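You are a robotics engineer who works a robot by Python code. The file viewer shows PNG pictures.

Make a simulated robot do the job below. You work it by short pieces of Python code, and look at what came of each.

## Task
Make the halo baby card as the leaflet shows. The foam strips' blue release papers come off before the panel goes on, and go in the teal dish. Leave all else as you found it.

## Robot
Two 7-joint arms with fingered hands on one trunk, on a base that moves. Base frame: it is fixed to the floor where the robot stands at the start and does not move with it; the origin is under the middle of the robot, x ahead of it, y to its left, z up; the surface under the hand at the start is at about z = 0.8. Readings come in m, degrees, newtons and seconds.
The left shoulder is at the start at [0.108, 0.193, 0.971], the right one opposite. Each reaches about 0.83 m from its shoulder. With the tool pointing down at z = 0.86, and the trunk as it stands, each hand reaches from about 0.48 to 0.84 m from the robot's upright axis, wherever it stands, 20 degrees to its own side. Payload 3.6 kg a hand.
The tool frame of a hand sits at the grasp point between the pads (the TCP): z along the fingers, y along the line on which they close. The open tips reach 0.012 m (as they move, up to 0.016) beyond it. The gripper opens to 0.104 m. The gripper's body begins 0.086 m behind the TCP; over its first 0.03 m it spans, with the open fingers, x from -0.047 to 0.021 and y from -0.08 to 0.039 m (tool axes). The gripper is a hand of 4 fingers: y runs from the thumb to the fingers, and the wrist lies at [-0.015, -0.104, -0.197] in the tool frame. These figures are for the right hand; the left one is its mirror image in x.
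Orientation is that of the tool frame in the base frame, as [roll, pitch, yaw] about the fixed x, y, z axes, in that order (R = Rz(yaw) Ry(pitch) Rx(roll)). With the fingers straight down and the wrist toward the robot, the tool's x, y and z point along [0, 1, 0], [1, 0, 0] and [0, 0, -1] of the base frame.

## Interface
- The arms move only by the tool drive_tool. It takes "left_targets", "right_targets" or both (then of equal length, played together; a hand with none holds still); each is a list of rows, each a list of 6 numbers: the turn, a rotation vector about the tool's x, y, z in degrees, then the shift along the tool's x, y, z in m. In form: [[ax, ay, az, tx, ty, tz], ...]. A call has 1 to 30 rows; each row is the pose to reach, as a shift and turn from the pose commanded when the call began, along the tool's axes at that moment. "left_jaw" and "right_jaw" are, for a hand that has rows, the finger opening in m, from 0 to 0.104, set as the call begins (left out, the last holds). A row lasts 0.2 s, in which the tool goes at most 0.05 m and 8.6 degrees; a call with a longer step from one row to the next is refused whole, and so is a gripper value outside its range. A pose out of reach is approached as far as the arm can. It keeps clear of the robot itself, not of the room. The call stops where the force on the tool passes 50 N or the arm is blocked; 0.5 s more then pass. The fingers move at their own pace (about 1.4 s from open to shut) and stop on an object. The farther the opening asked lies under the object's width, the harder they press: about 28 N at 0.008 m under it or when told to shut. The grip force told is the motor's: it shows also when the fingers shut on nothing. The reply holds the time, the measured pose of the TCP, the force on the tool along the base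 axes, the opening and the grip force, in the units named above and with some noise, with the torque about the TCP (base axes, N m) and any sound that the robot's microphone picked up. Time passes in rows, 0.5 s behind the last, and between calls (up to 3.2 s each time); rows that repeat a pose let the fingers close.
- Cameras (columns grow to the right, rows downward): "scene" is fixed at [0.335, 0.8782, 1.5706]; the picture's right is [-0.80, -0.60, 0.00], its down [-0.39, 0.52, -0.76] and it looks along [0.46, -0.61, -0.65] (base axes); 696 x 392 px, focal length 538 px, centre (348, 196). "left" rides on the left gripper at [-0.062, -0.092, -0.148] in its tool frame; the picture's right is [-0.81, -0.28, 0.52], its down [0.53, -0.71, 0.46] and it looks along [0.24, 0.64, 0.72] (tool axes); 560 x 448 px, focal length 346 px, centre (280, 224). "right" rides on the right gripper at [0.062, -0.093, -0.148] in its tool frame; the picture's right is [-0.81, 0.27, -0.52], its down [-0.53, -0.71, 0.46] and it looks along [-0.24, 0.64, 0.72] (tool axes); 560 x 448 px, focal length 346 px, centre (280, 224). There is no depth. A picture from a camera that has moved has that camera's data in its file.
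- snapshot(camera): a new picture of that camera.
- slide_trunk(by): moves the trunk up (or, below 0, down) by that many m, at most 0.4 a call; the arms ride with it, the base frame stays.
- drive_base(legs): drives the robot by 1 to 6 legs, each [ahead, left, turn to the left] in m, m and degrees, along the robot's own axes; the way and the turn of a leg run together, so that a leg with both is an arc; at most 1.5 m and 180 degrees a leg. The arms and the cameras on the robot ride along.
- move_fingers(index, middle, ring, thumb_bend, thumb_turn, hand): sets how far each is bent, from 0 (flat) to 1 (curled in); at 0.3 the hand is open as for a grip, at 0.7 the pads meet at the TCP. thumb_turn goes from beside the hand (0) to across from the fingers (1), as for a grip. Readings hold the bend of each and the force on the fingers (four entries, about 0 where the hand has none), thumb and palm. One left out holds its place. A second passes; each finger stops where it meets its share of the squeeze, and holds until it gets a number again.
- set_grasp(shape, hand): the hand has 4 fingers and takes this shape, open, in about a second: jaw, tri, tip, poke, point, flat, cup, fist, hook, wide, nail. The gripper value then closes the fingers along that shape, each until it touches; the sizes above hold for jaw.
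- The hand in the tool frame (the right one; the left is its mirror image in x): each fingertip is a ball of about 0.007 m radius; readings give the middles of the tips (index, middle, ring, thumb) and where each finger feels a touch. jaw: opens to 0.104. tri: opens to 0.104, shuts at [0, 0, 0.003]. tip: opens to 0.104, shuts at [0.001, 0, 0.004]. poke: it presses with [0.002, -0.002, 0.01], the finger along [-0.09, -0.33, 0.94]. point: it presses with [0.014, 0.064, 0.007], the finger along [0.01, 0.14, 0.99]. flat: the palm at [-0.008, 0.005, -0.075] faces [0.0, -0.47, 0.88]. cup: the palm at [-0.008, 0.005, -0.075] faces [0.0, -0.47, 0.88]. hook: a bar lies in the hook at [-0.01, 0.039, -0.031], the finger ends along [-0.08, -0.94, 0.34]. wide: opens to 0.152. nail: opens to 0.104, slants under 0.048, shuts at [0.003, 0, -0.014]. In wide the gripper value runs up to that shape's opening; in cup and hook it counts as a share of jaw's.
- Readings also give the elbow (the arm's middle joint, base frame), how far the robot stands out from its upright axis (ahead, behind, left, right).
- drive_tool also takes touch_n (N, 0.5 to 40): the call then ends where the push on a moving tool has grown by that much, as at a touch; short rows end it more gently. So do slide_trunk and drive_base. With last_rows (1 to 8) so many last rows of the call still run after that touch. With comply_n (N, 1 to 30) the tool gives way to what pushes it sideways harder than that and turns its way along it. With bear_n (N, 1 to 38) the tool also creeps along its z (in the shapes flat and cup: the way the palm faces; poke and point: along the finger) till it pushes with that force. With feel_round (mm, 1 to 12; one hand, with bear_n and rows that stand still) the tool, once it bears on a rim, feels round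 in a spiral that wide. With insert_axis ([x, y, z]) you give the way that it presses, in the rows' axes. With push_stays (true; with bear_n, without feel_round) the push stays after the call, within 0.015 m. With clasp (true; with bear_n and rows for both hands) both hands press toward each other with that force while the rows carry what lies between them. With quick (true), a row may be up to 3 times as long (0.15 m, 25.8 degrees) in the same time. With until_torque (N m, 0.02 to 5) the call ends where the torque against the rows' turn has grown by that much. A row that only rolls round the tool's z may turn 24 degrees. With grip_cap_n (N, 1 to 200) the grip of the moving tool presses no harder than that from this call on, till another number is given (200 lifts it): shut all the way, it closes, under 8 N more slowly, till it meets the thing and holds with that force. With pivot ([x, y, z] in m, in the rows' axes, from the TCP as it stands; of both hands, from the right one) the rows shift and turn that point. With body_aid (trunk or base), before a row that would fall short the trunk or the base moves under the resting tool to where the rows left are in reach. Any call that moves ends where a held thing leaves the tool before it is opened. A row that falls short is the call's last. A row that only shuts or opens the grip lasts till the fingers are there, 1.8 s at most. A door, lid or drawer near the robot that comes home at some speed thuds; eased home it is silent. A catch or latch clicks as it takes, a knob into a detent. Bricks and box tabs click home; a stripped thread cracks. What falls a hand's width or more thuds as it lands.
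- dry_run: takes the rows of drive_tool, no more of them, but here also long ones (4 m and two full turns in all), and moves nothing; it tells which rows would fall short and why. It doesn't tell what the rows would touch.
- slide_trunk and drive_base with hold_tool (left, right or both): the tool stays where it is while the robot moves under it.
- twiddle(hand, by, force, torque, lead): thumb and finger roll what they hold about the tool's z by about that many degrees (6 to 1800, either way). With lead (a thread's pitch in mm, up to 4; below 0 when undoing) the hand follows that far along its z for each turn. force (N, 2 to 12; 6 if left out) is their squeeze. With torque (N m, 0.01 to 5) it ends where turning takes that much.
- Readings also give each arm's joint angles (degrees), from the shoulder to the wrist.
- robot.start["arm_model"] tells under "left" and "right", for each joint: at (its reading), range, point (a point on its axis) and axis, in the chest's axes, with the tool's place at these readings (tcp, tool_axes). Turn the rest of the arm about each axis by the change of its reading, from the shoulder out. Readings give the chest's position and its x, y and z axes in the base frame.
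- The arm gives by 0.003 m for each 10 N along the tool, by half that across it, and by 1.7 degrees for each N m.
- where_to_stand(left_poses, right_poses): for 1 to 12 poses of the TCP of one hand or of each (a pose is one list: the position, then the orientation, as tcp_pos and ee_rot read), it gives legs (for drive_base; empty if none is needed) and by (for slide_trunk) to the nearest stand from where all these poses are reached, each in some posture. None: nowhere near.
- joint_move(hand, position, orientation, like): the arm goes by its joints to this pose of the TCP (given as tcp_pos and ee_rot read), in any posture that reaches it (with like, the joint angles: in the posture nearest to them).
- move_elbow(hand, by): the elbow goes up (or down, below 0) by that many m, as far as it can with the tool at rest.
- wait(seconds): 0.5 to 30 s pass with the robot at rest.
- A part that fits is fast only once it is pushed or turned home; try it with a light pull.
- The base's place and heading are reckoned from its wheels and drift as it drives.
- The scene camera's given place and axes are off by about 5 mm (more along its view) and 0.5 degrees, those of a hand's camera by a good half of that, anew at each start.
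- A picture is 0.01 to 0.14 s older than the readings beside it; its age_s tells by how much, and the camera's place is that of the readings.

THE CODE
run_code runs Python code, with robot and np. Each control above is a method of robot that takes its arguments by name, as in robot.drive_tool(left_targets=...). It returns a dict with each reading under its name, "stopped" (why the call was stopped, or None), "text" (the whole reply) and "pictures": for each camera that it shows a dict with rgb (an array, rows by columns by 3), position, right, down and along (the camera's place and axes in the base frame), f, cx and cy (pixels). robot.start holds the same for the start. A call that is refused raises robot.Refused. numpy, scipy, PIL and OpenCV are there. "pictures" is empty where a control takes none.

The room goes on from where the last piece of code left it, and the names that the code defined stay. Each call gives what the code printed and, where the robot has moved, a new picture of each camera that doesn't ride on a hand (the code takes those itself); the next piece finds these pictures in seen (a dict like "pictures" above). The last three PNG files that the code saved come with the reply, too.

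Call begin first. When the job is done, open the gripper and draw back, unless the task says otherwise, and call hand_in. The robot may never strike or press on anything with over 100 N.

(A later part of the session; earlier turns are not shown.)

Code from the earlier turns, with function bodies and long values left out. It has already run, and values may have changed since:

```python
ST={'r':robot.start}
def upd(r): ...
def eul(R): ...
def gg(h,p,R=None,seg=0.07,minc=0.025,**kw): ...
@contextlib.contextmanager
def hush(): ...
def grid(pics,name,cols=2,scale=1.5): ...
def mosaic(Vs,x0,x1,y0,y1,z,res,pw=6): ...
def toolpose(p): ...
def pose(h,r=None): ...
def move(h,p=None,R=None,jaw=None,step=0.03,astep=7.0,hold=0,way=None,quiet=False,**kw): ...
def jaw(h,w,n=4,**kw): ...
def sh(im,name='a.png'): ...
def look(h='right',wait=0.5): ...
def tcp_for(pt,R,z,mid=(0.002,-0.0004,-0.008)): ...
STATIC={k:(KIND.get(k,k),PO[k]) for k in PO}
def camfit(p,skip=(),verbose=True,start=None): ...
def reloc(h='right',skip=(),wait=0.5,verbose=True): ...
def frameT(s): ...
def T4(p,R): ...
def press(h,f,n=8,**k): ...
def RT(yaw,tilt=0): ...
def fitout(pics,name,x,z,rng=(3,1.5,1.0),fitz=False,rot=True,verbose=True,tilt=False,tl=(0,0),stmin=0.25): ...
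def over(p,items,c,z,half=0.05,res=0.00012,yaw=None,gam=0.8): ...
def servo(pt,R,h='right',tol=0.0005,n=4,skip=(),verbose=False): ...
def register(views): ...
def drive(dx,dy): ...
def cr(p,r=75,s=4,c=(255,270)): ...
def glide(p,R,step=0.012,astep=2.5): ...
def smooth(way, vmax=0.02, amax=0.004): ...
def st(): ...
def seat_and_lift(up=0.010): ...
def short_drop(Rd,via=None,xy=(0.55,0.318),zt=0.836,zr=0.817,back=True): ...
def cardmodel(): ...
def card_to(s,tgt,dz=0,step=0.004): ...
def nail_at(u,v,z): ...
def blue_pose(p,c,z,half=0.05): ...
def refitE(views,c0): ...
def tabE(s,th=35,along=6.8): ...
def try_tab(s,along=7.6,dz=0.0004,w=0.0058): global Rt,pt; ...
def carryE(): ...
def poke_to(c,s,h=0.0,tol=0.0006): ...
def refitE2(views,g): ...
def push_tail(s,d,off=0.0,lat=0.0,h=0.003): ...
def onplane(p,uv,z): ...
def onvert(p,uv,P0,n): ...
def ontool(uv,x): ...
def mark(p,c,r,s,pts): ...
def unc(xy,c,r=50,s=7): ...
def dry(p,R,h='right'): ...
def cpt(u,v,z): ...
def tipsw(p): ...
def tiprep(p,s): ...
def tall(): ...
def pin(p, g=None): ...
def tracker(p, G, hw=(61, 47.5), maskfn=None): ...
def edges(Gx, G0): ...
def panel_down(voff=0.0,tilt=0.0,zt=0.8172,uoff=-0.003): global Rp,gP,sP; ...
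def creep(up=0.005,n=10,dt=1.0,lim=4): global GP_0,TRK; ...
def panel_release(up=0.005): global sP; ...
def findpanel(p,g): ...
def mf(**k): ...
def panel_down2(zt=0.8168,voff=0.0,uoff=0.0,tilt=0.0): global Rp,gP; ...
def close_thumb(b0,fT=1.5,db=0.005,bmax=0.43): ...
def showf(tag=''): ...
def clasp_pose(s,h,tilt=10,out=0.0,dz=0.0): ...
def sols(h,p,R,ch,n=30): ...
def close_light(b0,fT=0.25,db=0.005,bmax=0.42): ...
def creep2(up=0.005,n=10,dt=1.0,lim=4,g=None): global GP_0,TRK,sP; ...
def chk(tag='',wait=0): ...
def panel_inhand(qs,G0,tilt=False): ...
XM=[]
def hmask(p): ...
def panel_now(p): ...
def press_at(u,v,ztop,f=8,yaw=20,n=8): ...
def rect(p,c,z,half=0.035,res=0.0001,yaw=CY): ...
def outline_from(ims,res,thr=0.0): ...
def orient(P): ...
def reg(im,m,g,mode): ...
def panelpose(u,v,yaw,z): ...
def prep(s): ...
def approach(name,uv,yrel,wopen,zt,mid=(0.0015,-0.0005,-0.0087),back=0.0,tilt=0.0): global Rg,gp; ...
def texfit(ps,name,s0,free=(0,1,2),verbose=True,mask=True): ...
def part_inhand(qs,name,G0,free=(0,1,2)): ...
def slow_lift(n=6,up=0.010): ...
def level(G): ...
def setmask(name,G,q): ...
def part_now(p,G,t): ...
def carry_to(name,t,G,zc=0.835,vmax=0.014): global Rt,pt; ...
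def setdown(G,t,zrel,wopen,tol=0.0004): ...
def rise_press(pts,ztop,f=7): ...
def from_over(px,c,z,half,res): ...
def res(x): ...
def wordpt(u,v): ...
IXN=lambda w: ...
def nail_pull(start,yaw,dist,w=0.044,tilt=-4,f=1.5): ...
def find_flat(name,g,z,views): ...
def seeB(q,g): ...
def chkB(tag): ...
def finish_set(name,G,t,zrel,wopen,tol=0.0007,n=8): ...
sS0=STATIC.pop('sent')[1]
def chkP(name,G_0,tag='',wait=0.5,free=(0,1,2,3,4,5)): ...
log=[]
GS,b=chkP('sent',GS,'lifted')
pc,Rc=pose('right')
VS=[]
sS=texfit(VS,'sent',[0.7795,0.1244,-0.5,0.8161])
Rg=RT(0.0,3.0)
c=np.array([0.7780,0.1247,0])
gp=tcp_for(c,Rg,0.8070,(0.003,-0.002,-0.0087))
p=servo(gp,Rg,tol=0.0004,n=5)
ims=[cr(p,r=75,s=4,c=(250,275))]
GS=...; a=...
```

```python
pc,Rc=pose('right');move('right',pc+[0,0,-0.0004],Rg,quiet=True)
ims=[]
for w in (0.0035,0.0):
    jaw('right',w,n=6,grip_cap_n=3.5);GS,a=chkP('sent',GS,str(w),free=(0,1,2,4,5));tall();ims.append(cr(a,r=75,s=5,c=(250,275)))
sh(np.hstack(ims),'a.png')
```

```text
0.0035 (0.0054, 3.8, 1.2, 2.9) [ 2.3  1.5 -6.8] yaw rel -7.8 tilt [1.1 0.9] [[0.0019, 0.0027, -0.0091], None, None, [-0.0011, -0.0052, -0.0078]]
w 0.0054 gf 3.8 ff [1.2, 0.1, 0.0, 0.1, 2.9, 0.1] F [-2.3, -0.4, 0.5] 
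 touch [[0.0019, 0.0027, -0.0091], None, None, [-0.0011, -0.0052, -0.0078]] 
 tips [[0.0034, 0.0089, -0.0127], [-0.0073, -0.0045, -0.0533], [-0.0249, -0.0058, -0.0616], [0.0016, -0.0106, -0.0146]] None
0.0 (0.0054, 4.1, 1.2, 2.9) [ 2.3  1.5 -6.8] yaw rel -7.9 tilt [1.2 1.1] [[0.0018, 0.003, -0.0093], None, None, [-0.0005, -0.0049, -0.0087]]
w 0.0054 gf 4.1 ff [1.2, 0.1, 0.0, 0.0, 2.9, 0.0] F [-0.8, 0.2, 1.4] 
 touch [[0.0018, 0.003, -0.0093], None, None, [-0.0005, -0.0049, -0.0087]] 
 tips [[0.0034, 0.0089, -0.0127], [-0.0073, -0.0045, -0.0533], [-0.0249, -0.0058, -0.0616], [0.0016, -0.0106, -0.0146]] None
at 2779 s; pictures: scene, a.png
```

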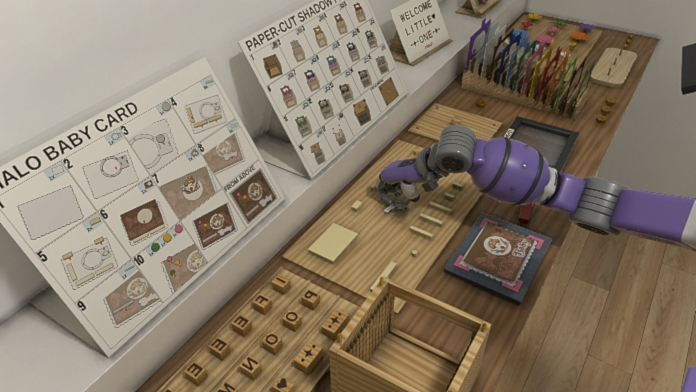

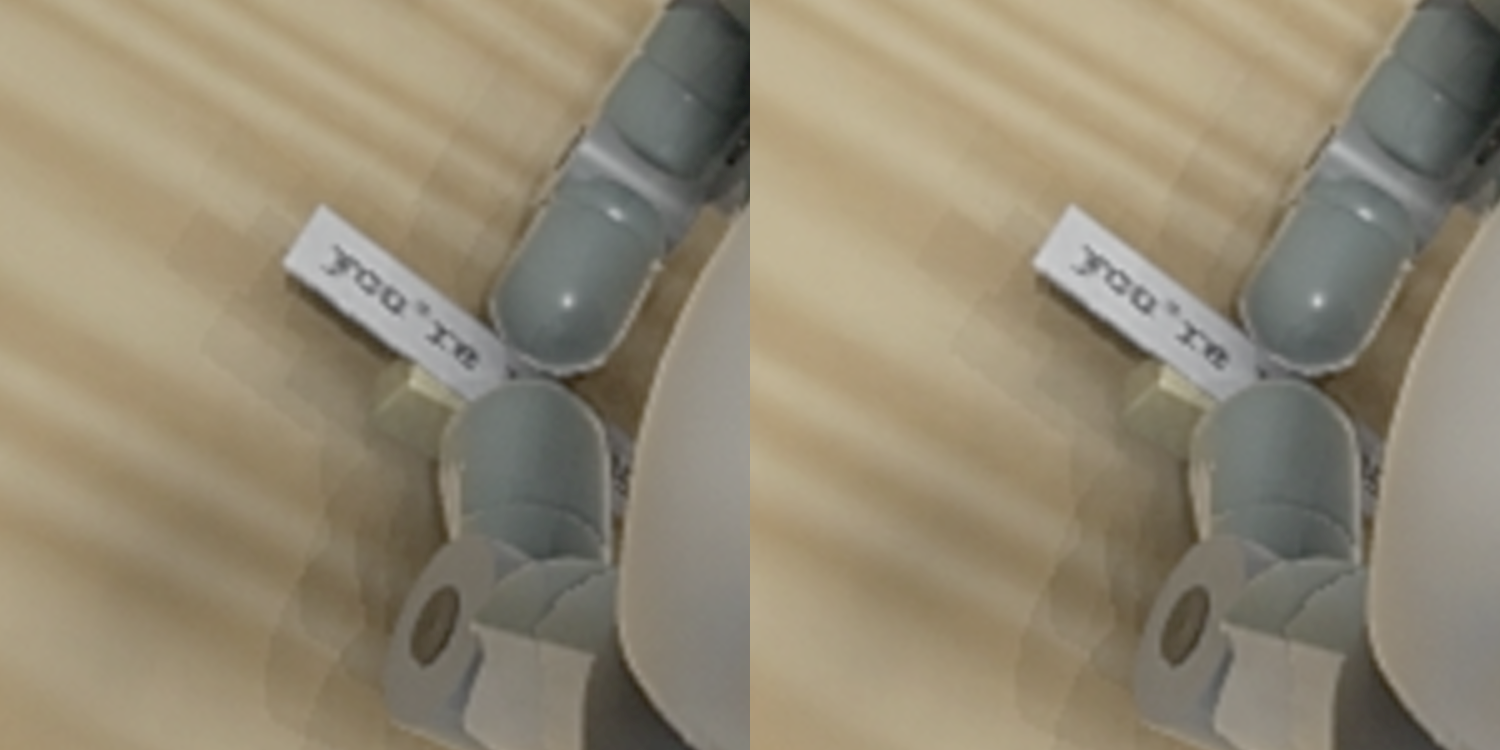

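```python
for k in range(4):
    pc,Rc=pose('right');glide(pc+[-0.0005,0,0],Rg);r=upd(robot.wait(seconds=0.8));print(st(),r['right_mean force'],r.get('right_touch'),r['right_tcp_pos'])
    f=r['right_finger forces']
    if f[0]>=f[4]-0.2: break
GS,a=chkP('sent',GS,'',free=(0,1,2,4,5));tall();sh(cr(a,r=75,s=5,c=(250,275)),'a.png')
```

```text
(0.0053, 3.3, 1.6, 2.4) [-0.72, 0.19, -0.02] [[0.0022, 0.0046, -0.0094], None, None, [-0.0001, -0.0054, -0.0083]] [0.7763, 0.1295, 0.8066]
right pos [0.7756, 0.1281, 0.8074] rot [176.8, -0.4, 90.7] F [-0.2, -0.7, 0.3] w 0.0053 gf 3.1 ff [2.6, 0.0, 0.0, 0.0, 2.0, 0.1] el [0.4072, 0.0011, 0.9123] stop stopped in row 1 (right hand): the held thing left the tool; the commanded pose is now the measured one
(0.0052, 3.7, 1.2, 3.5) [-2.83, -2.52, 0.7] [[-0.0004, 0.003, -0.0093], None, None, [-0.0006, -0.0048, -0.0075]] [0.7782, 0.1297, 0.8086]
(0.0054, 3.1, 1.2, 4.3) [-2.75, -2.07, 1.48] [[0.0, 0.0035, -0.0091], None, None, [-0.0019, -0.005, -0.0082]] [0.7783, 0.1298, 0.8085]
(0.0056, 3.3, 3.2, 2.5) [0.21, -2.44, 1.79] [[0.0009, 0.0039, -0.0087], None, None, [-0.001, -0.0053, -0.0076]] [0.7776, 0.13, 0.8074]
 (0.0056, 3.7, 3.2, 2.5) [ 1.5  1.8 -6.8] yaw rel -8.0 tilt [ 1.4 -0.2] [[0.0012, 0.0033, -0.0088], None, None, [-0.0011, -0.0033, -0.0078]]
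w 0.0056 gf 3.7 ff [3.2, 0.0, 0.0, 0.0, 2.5, 0.0] F [0.4, -2.9, 1.8] 
 touch [[0.0012, 0.0033, -0.0088], None, None, [-0.0011, -0.0033, -0.0078]] 
 tips [[0.0034, 0.0089, -0.0127], [-0.0073, -0.0045, -0.0533], [-0.0249, -0.0058, -0.0616], [0.002, -0.0095, -0.015]] None
at 2785 s; pictures: scene, a.png
```

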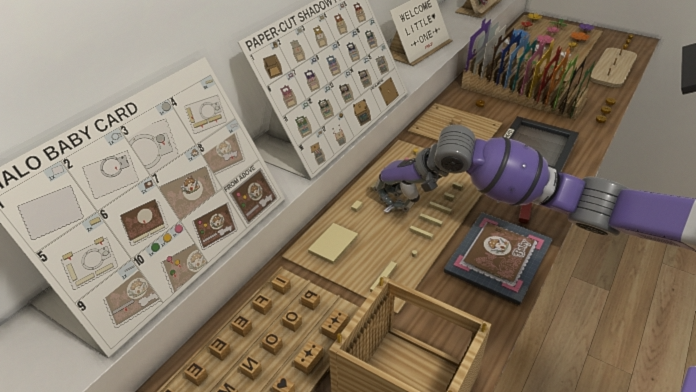

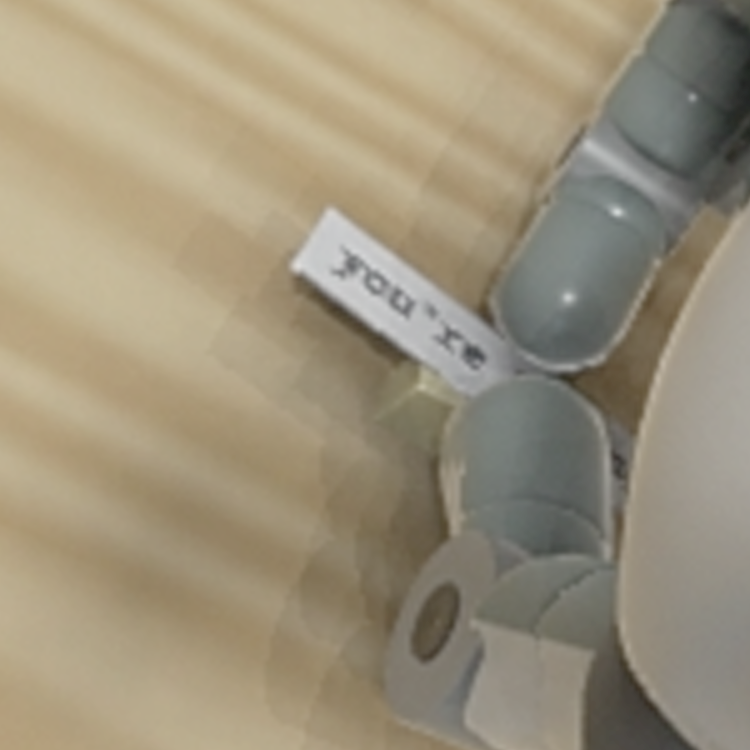

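```python
pc,Rc=pose('right');glide(pc+[0,-0.0006,0.0002],Rg);r=upd(robot.wait(seconds=0.6));print(r['right_mean force'])
jaw('right',0.018,n=6,grip_cap_n=200)
pc,Rc=pose('right');move('right',pc+[0,0,0.02],Rg,step=0.004,quiet=True)
VS=[]
for pp,RR in [([0.79,0.07,0.845],RT(30)),([0.785,0.085,0.84],RT(5))]:
    with hush(): assert gg('right',pp,RR,seg=0.1)
    VS.append(reloc(verbose=False))
sS=texfit(VS,'sent',[0.780,0.125,-7,0.8161]);print(texfit(VS,'sent',sS,(0,1,2,3,4,5)))
STATIC['sent']=('sent',sS[:4])
sh(np.hstack([over(q,[('sent',sS),('sent',sS0)],sS,0.8161,half=0.04,res=0.00012) for q in VS]),'b.png')
```

```text
[-1.5, -0.01, 0.3]
tex sent [ 0.7795  0.1249 -6.4353  0.8161  0.      0.    ] rms 0.37 n 12738
tex sent [ 0.7802  0.125  -6.5178  0.8148  0.0026 -0.0075] rms 0.31 n 12738
[ 0.7802  0.125  -6.5178  0.8148  0.0026 -0.0075]
at 2794 s; pictures: scene, b.png
```

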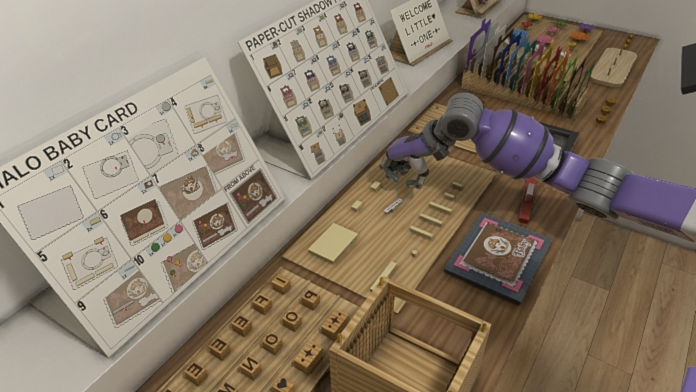

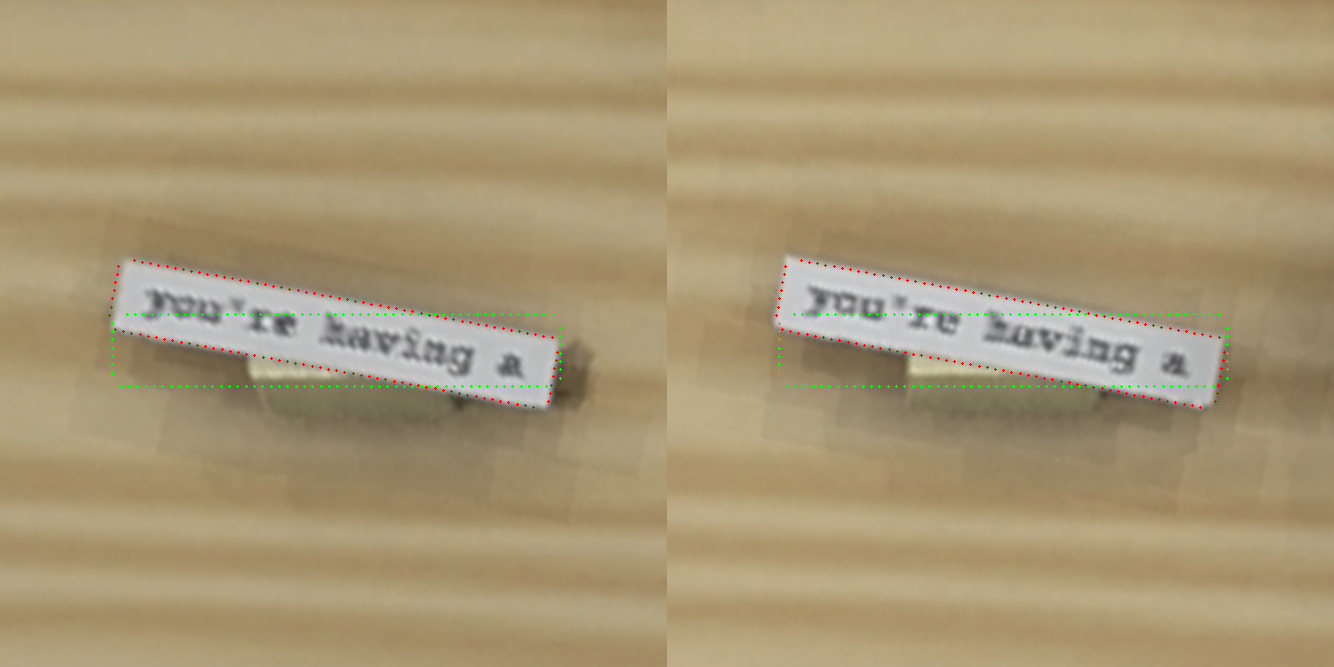

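```python
import inspect
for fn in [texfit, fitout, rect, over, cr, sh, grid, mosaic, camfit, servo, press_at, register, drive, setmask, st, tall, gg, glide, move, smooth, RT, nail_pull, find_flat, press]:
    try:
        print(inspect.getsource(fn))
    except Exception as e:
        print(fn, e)
p=reloc()
from PIL import Image
Image.fromarray(p['rgb']).resize((1120,896),Image.LANCZOS).save('a.png')
sc=robot.snapshot(camera='scene')['pictures']['scene']
Image.fromarray(sc['rgb']).resize((1392,784),Image.LANCZOS).save('b.png')
```

```text
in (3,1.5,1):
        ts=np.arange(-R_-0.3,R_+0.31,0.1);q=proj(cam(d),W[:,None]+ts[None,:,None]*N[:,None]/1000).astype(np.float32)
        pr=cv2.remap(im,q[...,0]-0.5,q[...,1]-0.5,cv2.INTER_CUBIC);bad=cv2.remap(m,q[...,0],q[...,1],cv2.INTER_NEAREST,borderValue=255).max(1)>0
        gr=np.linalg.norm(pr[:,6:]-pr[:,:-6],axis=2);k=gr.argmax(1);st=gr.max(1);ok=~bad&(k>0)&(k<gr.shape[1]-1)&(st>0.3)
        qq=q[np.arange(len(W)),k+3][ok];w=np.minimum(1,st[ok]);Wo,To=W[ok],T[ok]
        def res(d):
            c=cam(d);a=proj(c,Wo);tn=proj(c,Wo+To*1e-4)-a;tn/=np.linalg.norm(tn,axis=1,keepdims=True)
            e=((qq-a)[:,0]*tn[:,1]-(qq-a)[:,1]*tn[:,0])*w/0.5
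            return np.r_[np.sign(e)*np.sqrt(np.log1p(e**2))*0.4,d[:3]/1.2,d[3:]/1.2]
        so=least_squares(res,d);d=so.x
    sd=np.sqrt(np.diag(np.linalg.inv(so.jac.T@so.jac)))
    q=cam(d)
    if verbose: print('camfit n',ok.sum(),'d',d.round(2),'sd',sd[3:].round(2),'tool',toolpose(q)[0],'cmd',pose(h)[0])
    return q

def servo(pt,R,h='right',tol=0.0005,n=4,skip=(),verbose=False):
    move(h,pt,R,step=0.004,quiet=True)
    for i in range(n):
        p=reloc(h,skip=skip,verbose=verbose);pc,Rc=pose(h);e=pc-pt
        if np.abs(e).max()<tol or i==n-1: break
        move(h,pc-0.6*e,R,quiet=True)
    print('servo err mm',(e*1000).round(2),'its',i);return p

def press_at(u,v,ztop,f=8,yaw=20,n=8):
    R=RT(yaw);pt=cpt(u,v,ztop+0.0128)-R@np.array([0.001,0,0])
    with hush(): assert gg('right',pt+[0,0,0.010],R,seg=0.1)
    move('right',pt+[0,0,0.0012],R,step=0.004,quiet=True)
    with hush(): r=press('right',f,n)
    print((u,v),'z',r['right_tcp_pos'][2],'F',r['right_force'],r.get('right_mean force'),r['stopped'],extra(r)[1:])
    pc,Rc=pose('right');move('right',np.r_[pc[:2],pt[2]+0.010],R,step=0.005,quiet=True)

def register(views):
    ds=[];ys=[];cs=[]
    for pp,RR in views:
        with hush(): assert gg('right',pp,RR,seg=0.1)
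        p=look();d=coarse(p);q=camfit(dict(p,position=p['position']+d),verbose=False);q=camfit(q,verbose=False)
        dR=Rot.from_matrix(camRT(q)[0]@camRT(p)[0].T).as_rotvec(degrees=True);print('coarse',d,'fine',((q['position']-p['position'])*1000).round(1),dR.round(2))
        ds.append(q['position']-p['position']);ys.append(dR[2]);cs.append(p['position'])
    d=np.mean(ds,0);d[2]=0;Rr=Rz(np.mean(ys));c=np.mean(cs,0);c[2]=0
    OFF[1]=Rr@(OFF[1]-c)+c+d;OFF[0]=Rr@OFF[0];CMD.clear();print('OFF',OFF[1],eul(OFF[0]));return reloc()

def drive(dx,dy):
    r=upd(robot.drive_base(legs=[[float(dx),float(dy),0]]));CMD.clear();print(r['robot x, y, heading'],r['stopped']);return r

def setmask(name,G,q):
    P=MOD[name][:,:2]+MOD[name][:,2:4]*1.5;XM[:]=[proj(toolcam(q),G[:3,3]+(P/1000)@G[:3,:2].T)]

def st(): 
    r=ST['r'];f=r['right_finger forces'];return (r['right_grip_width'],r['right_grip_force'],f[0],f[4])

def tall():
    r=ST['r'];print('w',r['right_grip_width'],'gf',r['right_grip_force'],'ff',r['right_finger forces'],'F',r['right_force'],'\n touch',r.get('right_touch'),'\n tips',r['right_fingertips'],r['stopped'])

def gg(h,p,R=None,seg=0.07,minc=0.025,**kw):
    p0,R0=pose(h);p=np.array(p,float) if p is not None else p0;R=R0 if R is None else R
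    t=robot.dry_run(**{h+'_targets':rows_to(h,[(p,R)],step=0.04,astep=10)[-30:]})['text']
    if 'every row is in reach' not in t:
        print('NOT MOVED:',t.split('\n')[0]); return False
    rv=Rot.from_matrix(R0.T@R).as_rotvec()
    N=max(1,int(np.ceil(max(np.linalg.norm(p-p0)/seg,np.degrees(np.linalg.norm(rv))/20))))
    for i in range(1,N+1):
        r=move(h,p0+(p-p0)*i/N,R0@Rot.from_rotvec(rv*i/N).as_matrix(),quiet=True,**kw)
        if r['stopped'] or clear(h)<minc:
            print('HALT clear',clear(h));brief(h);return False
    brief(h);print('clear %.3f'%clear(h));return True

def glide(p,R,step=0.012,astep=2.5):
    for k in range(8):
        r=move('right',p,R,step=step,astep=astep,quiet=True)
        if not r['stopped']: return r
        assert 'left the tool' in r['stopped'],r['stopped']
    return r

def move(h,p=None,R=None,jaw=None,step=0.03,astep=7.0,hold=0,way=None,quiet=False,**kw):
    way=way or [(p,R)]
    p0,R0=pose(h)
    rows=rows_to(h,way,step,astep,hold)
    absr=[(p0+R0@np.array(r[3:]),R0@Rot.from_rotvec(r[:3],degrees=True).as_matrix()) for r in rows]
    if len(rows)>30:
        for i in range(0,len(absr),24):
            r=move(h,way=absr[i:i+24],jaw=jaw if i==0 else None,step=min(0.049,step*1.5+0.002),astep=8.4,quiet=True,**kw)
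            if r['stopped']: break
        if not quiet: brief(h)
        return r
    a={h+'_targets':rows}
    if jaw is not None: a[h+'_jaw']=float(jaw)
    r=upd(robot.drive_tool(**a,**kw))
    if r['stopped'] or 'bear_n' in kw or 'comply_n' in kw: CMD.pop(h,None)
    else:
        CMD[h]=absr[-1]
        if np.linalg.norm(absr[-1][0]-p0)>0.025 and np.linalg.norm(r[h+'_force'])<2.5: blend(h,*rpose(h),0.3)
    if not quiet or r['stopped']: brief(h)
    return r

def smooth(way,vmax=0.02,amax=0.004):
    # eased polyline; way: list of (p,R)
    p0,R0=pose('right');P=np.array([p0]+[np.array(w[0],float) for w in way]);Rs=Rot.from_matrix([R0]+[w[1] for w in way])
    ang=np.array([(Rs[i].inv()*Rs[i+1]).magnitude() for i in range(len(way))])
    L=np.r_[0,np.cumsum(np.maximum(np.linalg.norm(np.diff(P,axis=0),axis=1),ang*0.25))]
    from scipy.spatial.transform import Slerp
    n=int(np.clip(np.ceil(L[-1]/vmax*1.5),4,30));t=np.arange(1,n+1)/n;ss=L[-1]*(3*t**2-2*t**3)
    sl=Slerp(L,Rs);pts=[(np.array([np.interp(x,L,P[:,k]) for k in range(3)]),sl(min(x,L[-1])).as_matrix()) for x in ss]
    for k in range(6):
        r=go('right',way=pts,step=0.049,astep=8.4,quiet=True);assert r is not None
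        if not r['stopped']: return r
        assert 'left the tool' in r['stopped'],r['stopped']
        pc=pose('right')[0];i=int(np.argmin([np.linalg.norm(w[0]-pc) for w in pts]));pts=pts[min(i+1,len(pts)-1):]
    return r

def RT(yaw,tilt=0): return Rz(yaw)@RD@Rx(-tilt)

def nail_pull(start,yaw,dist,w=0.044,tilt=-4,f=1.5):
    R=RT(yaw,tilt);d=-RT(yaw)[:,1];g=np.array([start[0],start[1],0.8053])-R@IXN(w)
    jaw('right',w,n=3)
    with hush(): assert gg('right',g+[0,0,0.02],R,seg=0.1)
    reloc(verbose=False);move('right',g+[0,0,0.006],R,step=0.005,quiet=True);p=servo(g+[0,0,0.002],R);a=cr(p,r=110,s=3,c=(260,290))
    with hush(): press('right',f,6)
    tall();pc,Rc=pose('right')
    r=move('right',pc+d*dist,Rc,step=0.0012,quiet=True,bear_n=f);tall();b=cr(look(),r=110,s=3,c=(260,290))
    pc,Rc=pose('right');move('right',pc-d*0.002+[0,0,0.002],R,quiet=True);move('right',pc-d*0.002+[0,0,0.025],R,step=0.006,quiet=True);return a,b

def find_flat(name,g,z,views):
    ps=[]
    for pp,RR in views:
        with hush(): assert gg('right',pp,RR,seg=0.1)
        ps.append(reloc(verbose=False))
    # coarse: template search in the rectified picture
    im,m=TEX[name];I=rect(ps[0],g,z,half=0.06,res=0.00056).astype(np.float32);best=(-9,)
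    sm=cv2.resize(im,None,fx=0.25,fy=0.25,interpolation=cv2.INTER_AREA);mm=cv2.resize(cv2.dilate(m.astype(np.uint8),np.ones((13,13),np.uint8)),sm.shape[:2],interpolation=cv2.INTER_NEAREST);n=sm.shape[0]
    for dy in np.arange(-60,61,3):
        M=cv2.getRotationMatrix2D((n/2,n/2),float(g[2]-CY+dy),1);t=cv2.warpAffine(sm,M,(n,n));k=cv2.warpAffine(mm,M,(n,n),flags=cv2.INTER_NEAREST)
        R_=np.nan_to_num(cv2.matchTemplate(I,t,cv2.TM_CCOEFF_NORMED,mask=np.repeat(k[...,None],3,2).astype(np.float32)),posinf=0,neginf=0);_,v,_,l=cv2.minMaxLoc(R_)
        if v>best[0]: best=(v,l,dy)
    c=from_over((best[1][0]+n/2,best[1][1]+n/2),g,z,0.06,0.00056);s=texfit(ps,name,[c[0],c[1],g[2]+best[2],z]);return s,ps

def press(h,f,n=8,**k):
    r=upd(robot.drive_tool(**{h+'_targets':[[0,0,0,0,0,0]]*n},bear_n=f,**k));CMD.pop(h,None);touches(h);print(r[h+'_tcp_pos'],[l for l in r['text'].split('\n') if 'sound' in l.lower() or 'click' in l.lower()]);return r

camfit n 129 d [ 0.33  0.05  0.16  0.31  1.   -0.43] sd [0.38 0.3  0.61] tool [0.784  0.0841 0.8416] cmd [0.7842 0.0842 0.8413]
at 2795 s; pictures: scene, a.png, b.png
```

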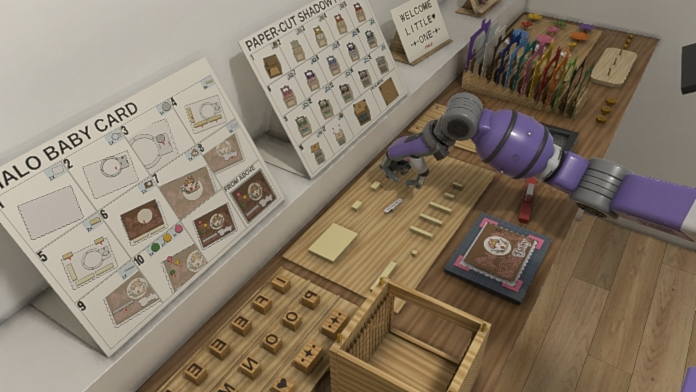

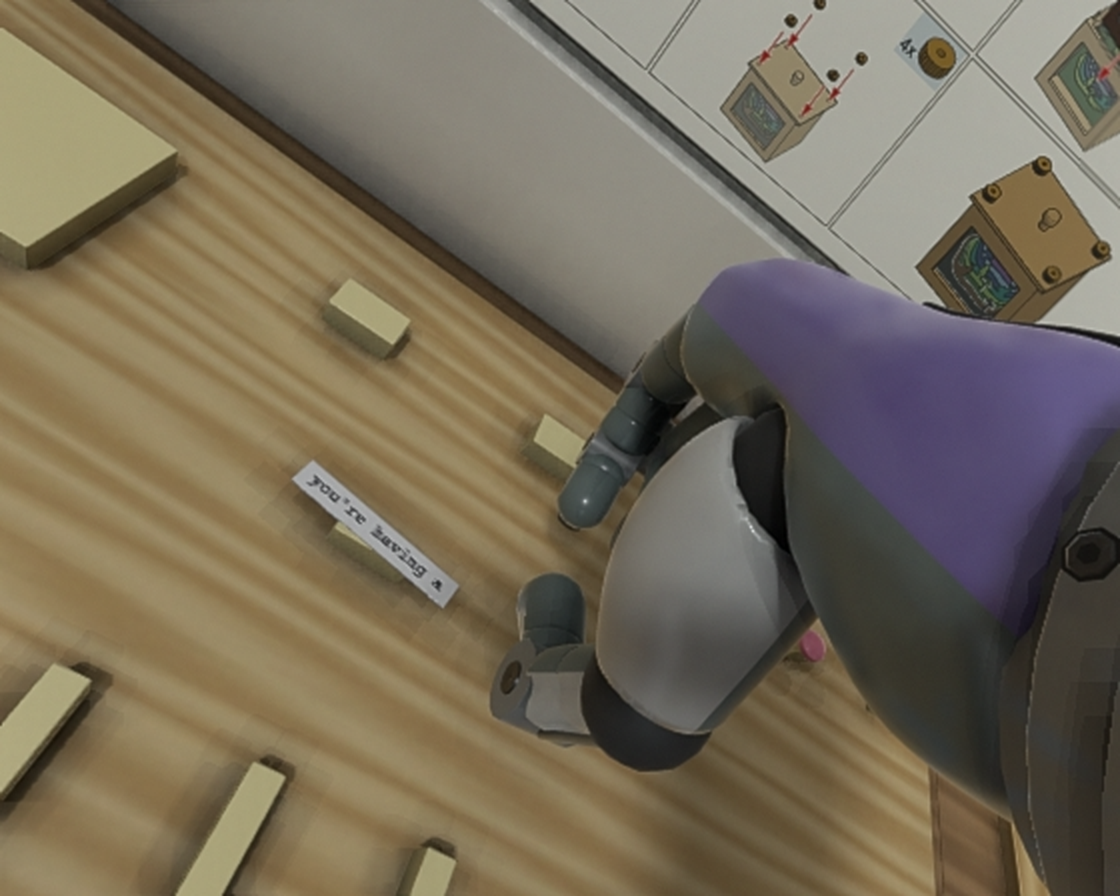

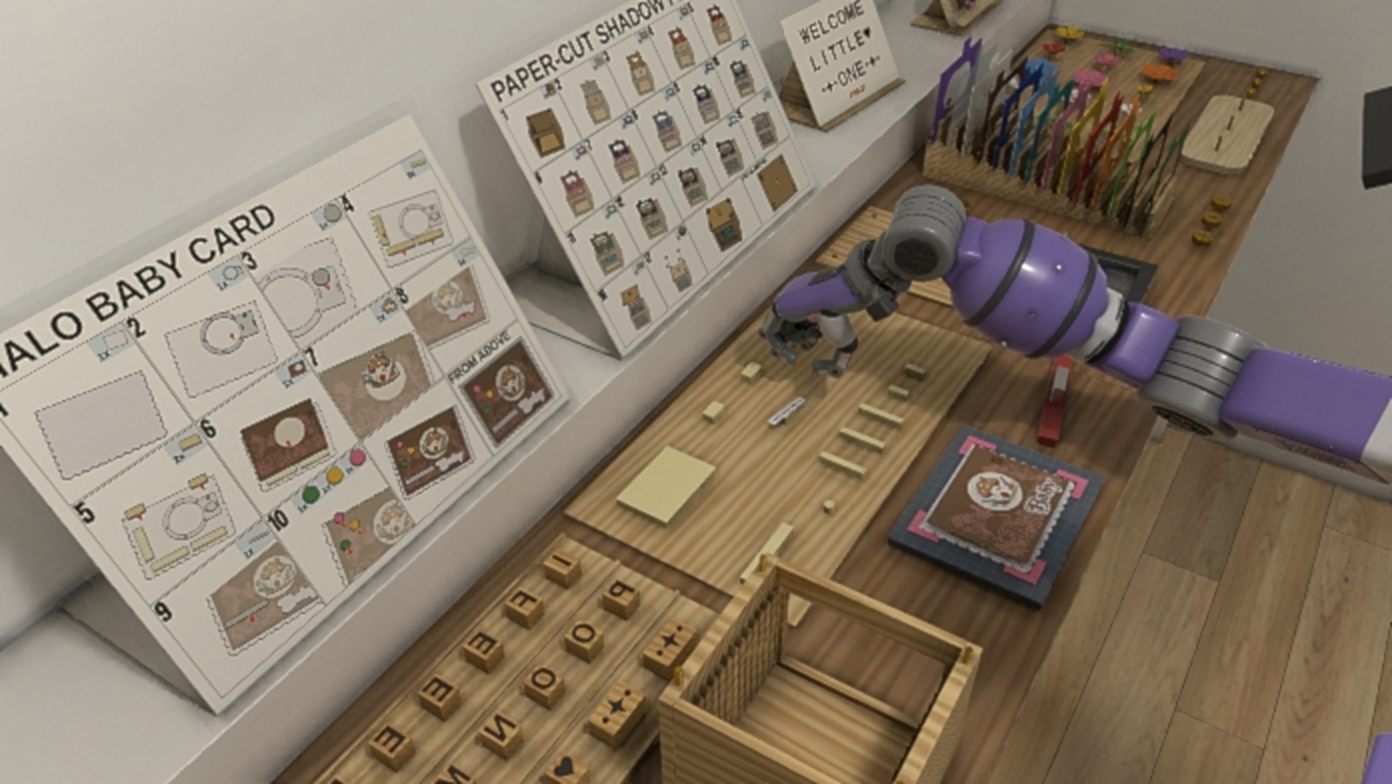

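```python
s=texfit([p],'sent',list(STATIC['sent'][1]),(0,1,2));print(s,STATIC['sent'][1])
sS=np.array(STATIC['sent'][1],float).copy()
p=approach('sent',(18.5,0),0,0.016,0.8068,mid=(0.003,-0.002,-0.0087),tilt=2.0)
mosaic([cr(p,r=70,s=6,c=(262,290))],'a.png') if False else None
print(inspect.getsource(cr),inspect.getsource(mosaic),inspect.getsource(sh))
```

```text
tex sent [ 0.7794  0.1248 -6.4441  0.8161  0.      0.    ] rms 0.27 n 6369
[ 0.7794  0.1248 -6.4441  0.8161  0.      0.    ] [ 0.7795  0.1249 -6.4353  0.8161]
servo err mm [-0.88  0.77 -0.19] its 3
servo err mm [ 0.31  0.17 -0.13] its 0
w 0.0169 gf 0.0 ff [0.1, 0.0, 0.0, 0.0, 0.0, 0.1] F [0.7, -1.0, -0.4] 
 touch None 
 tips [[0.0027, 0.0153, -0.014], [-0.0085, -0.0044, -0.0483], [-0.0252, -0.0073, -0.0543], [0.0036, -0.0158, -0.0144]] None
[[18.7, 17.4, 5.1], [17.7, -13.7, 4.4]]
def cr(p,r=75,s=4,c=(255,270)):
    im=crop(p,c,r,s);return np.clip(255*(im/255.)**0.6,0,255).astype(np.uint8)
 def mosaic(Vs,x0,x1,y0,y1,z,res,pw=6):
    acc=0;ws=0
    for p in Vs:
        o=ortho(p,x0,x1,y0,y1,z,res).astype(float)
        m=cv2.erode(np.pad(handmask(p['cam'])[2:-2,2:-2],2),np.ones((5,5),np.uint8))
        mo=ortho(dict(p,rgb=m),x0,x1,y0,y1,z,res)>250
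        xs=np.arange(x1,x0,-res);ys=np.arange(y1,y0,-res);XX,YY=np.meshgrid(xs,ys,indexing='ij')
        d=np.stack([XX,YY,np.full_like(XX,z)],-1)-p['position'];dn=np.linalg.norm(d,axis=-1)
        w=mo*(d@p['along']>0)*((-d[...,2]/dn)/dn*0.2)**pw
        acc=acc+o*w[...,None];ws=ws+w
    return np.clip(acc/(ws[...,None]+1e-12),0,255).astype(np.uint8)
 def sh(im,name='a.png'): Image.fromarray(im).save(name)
at 2806 s; pictures: scene
```

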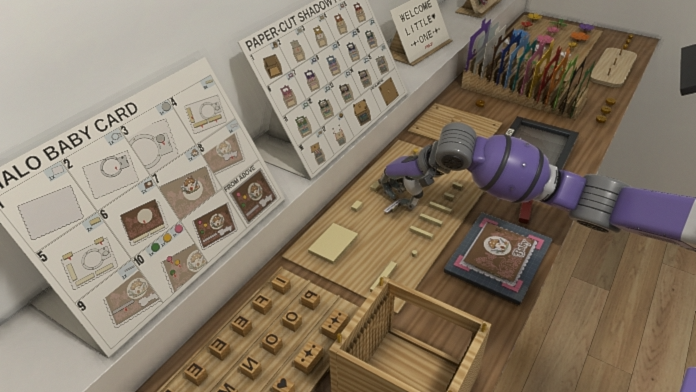

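```python
sh(cr(p,r=80,s=6,c=(250,280)))
s=texfit([p],'sent',list(sS),(0,1,2))
print(tiprep(p,s)[[0,3]])
```

```text
tex sent [ 0.7794  0.1248 -6.6072  0.8161  0.      0.    ] rms 0.44 n 5403
[[ 18.6  17.5   5.1]
 [ 17.7 -13.6   4.4]]
at 2806 s; pictures: a.png
```

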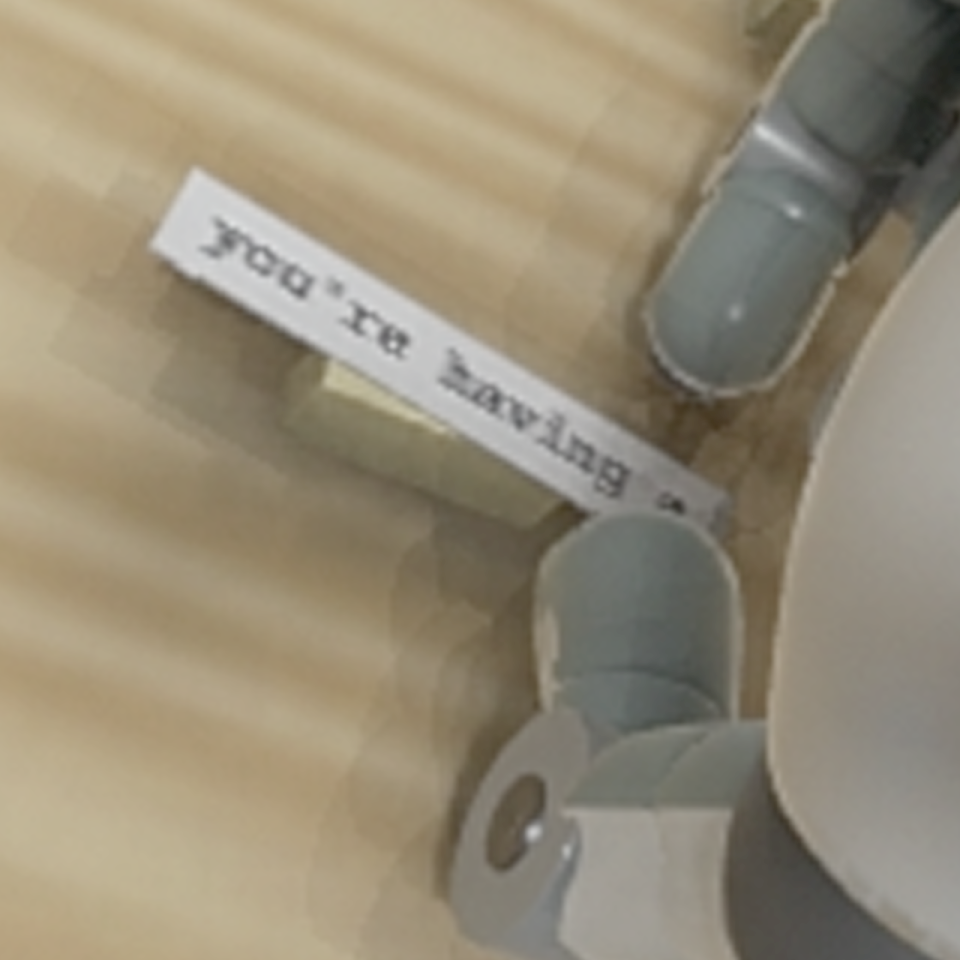

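```python
ims=[]
for w in (0.0115,0.008):
    jaw('right',w,n=5,grip_cap_n=3);tall()
    q=look();q=camfit(q,verbose=False);s=texfit([q],'sent',list(sS),(0,1,2));print(tiprep(q,s)[[0,3]].tolist());ims.append(cr(q,r=70,s=5,c=(250,280)))
    if max(ST['r']['right_finger forces'])>0.5: break
grid(ims,'a.png',cols=2,scale=1)
```

```text
w 0.0125 gf 0.1 ff [0.0, 0.0, 0.0, 0.0, 0.0, 0.0] F [0.5, -0.8, -1.1] 
 touch None 
 tips [[0.0026, 0.0124, -0.0145], [-0.0086, -0.0046, -0.0467], [-0.0252, -0.0073, -0.0543], [0.0023, -0.014, -0.0149]] None
tex sent [ 0.7794  0.1248 -6.5889  0.8161  0.      0.    ] rms 0.43 n 5096
[[18.8, 14.6, 5.6], [19.1, -11.8, 5.1]]
w 0.0094 gf 0.0 ff [0.0, 0.1, 0.0, 0.0, 0.4, 0.0] F [0.3, -0.1, 1.1] 
 touch [None, None, None, [0.0029, -0.0071, -0.0097]] 
 tips [[0.0024, 0.0128, -0.0142], [-0.0094, -0.0036, -0.0483], [-0.0252, -0.0073, -0.0543], [0.0016, -0.0124, -0.0145]] None
tex sent [ 0.7794  0.1248 -6.0392  0.8161  0.      0.    ] rms 0.42 n 4953
[[19.1, 14.7, 5.5], [19.7, -10.5, 4.9]]
at 2811 s; pictures: scene, a.png
```

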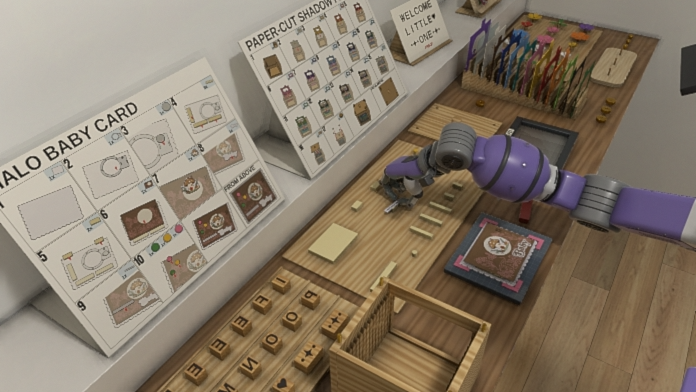

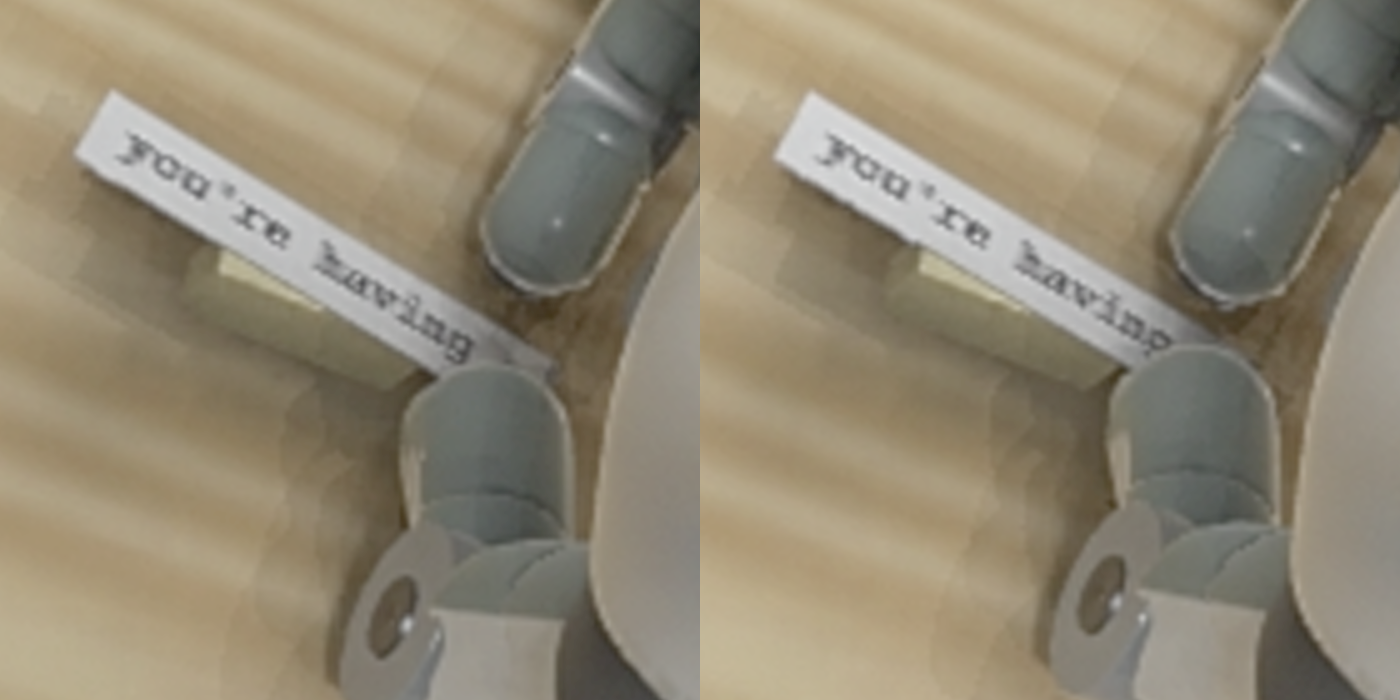

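```python
pc,Rc=pose('right');move('right',pc-0.0015*Rc[:,1]*[1,1,0],Rc,quiet=True);upd(robot.wait(seconds=0.5));tall()
q=camfit(look(),verbose=False);s=texfit([q],'sent',list(sS),(0,1,2));print(tiprep(q,s)[[0,3]].tolist());ims=[cr(q,r=70,s=5,c=(250,280))]
jaw('right',0.004,n=5,grip_cap_n=3);tall()
q=camfit(look(),verbose=False);s=texfit([q],'sent',list(sS),(0,1,2));print(tiprep(q,s)[[0,3]].tolist());ims.append(cr(q,r=70,s=5,c=(250,280)))
grid(ims,'a.png',cols=2,scale=1)
```

```text
w 0.0095 gf 0.0 ff [0.0, 0.0, 0.0, 0.0, 0.0, 0.0] F [-1.0, 0.2, 0.0] 
 touch None 
 tips [[0.0024, 0.0128, -0.0142], [-0.0094, -0.0036, -0.0483], [-0.0252, -0.0073, -0.0543], [0.0016, -0.0124, -0.0145]] None
tex sent [ 0.7794  0.1248 -6.5133  0.8161  0.      0.    ] rms 0.49 n 5135
[[18.8, 13.2, 5.8], [19.6, -12.0, 5.2]]
w 0.0043 gf 0.1 ff [0.0, 0.0, 0.0, 0.1, 0.8, 0.1] F [-0.3, -0.4, 0.7] 
 touch [None, None, None, [0.0029, -0.0046, -0.009]] 
 tips [[0.0036, 0.0104, -0.013], [-0.0091, -0.0038, -0.0473], [-0.0252, -0.0073, -0.0543], [0.003, -0.0099, -0.0151]] None
tex sent [ 0.7795  0.1248 -6.0089  0.8161  0.      0.    ] rms 0.34 n 4621
[[17.7, 10.6, 4.8], [18.1, -9.8, 6.2]]
at 2815 s; pictures: scene, a.png
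```

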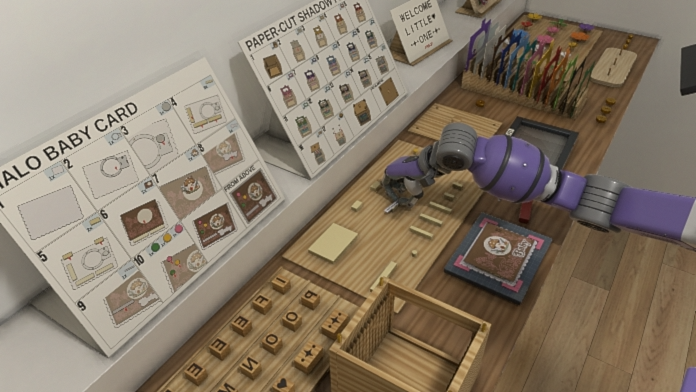

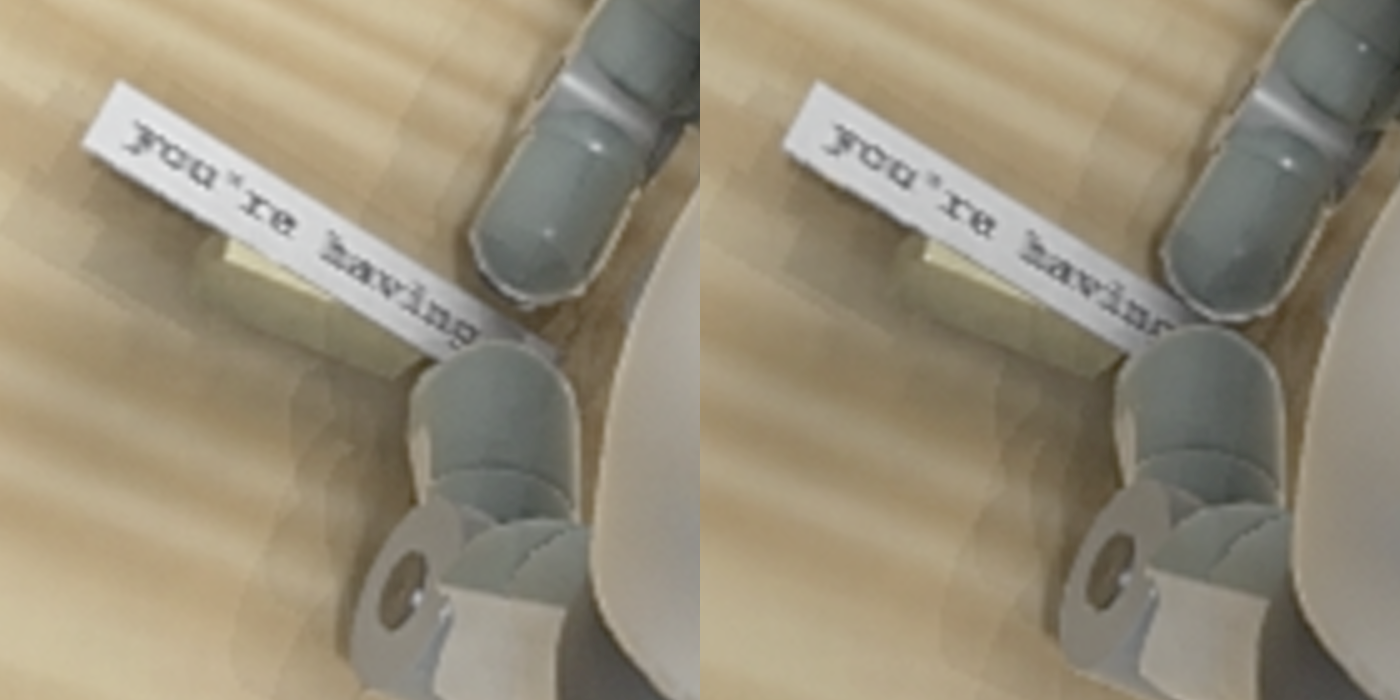

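```python
jaw('right',0.0,n=6,grip_cap_n=3);tall()
q=camfit(look(),verbose=False);s=texfit([q],'sent',list(sS),(0,1,2));print(tiprep(q,s)[[0,3]].tolist());sh(cr(q,r=70,s=6,c=(250,280)));tall()
```

```text
w 0.0028 gf 3.0 ff [3.0, 0.0, 0.0, 0.0, 2.4, 0.0] F [0.1, 0.8, 1.8] 
 touch [[0.0027, 0.0028, -0.0084], None, None, [0.0024, -0.0045, -0.0085]] 
 tips [[0.0038, 0.0081, -0.0129], [-0.0082, -0.0033, -0.0538], [-0.025, -0.0064, -0.0608], [0.0022, -0.0104, -0.0147]] None
tex sent [ 0.7792  0.1249 -7.8797  0.8161  0.      0.    ] rms 0.31 n 4580
[[17.2, 9.0, 4.6], [19.2, -9.5, 5.7]]
w 0.0028 gf 2.9 ff [3.0, 0.0, 0.0, 0.0, 2.5, 0.0] F [-0.2, 0.8, 1.3] 
 touch [[0.0022, 0.0023, -0.0091], None, None, [0.0028, -0.0046, -0.0091]] 
 tips [[0.0038, 0.0081, -0.0129], [-0.0082, -0.0033, -0.0538], [-0.025, -0.0064, -0.0608], [0.0022, -0.0104, -0.0147]] None
at 2817 s; pictures: scene, a.png
```

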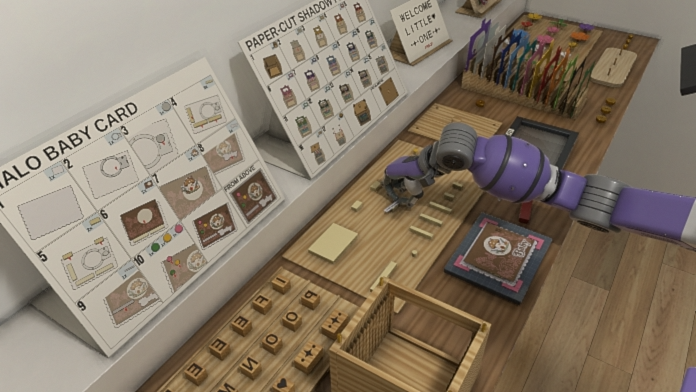

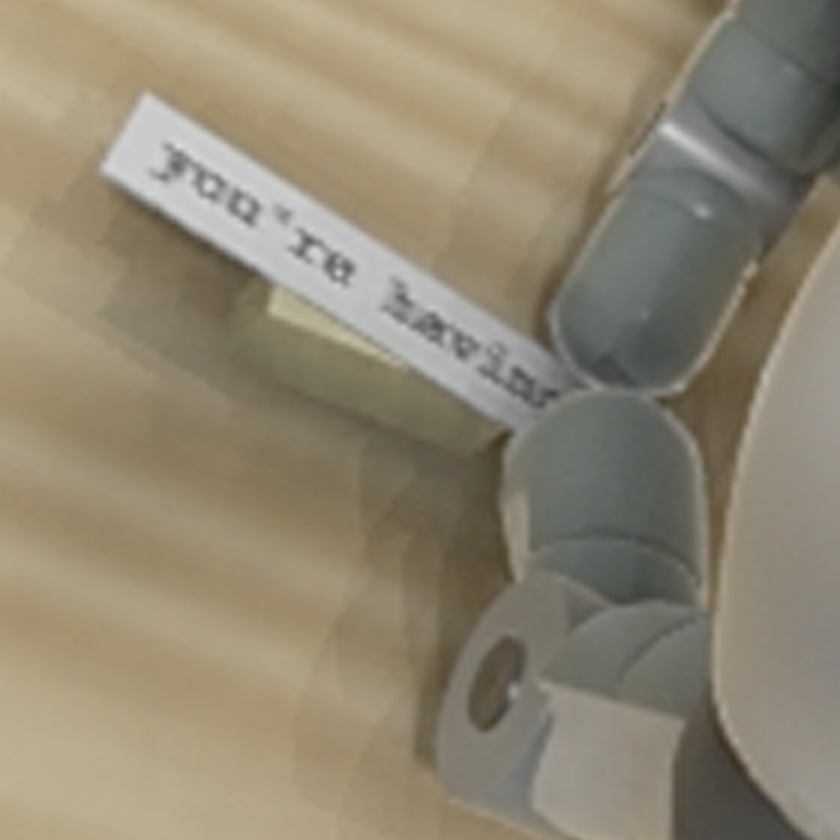

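```python
Gs=np.linalg.inv(T4(*toolpose(q)))@frameT(s)
STATIC.pop('sent')
slow_lift(6,0.008);tall()
G1,q=chkP('sent',Gs,'lift');sh(cr(q,r=70,s=6,c=(250,280)))
print((Gs[:3,3]*1000).round(1))
```

```text
[(0.0028, 2.9, 3.0, 2.5), (0.0028, 3.1, 3.0, 2.4), (0.0021, 2.9, 2.3, 4.1), (0.0021, 3.1, 3.2, 3.0), (0.0021, 3.5, 3.3, 3.0), (0.0021, 2.9, 3.3, 3.0), (0.0021, 3.0, 3.2, 2.9), (0.0021, 2.5, 3.2, 2.9)]
w 0.0021 gf 2.5 ff [3.2, 0.0, 0.1, 0.1, 2.9, 0.0] F [-0.7, -0.3, -0.6] 
 touch [[0.0019, 0.0032, -0.008], None, None, [0.0034, -0.0051, -0.0089]] 
 tips [[0.0038, 0.0081, -0.0129], [-0.0082, -0.0033, -0.0538], [-0.025, -0.0064, -0.0608], [0.0022, -0.0104, -0.0147]] None
lift (0.0021, 2.5, 3.2, 3.1) [21.1 -0.2 -7.2] yaw rel 0.1 tilt [-1.2  0.5] [[0.0017, 0.0034, -0.0076], None, None, [0.0043, -0.0051, -0.0085]]
[21.2 -0.7 -8.5]
at 2821 s; pictures: scene, a.png
```

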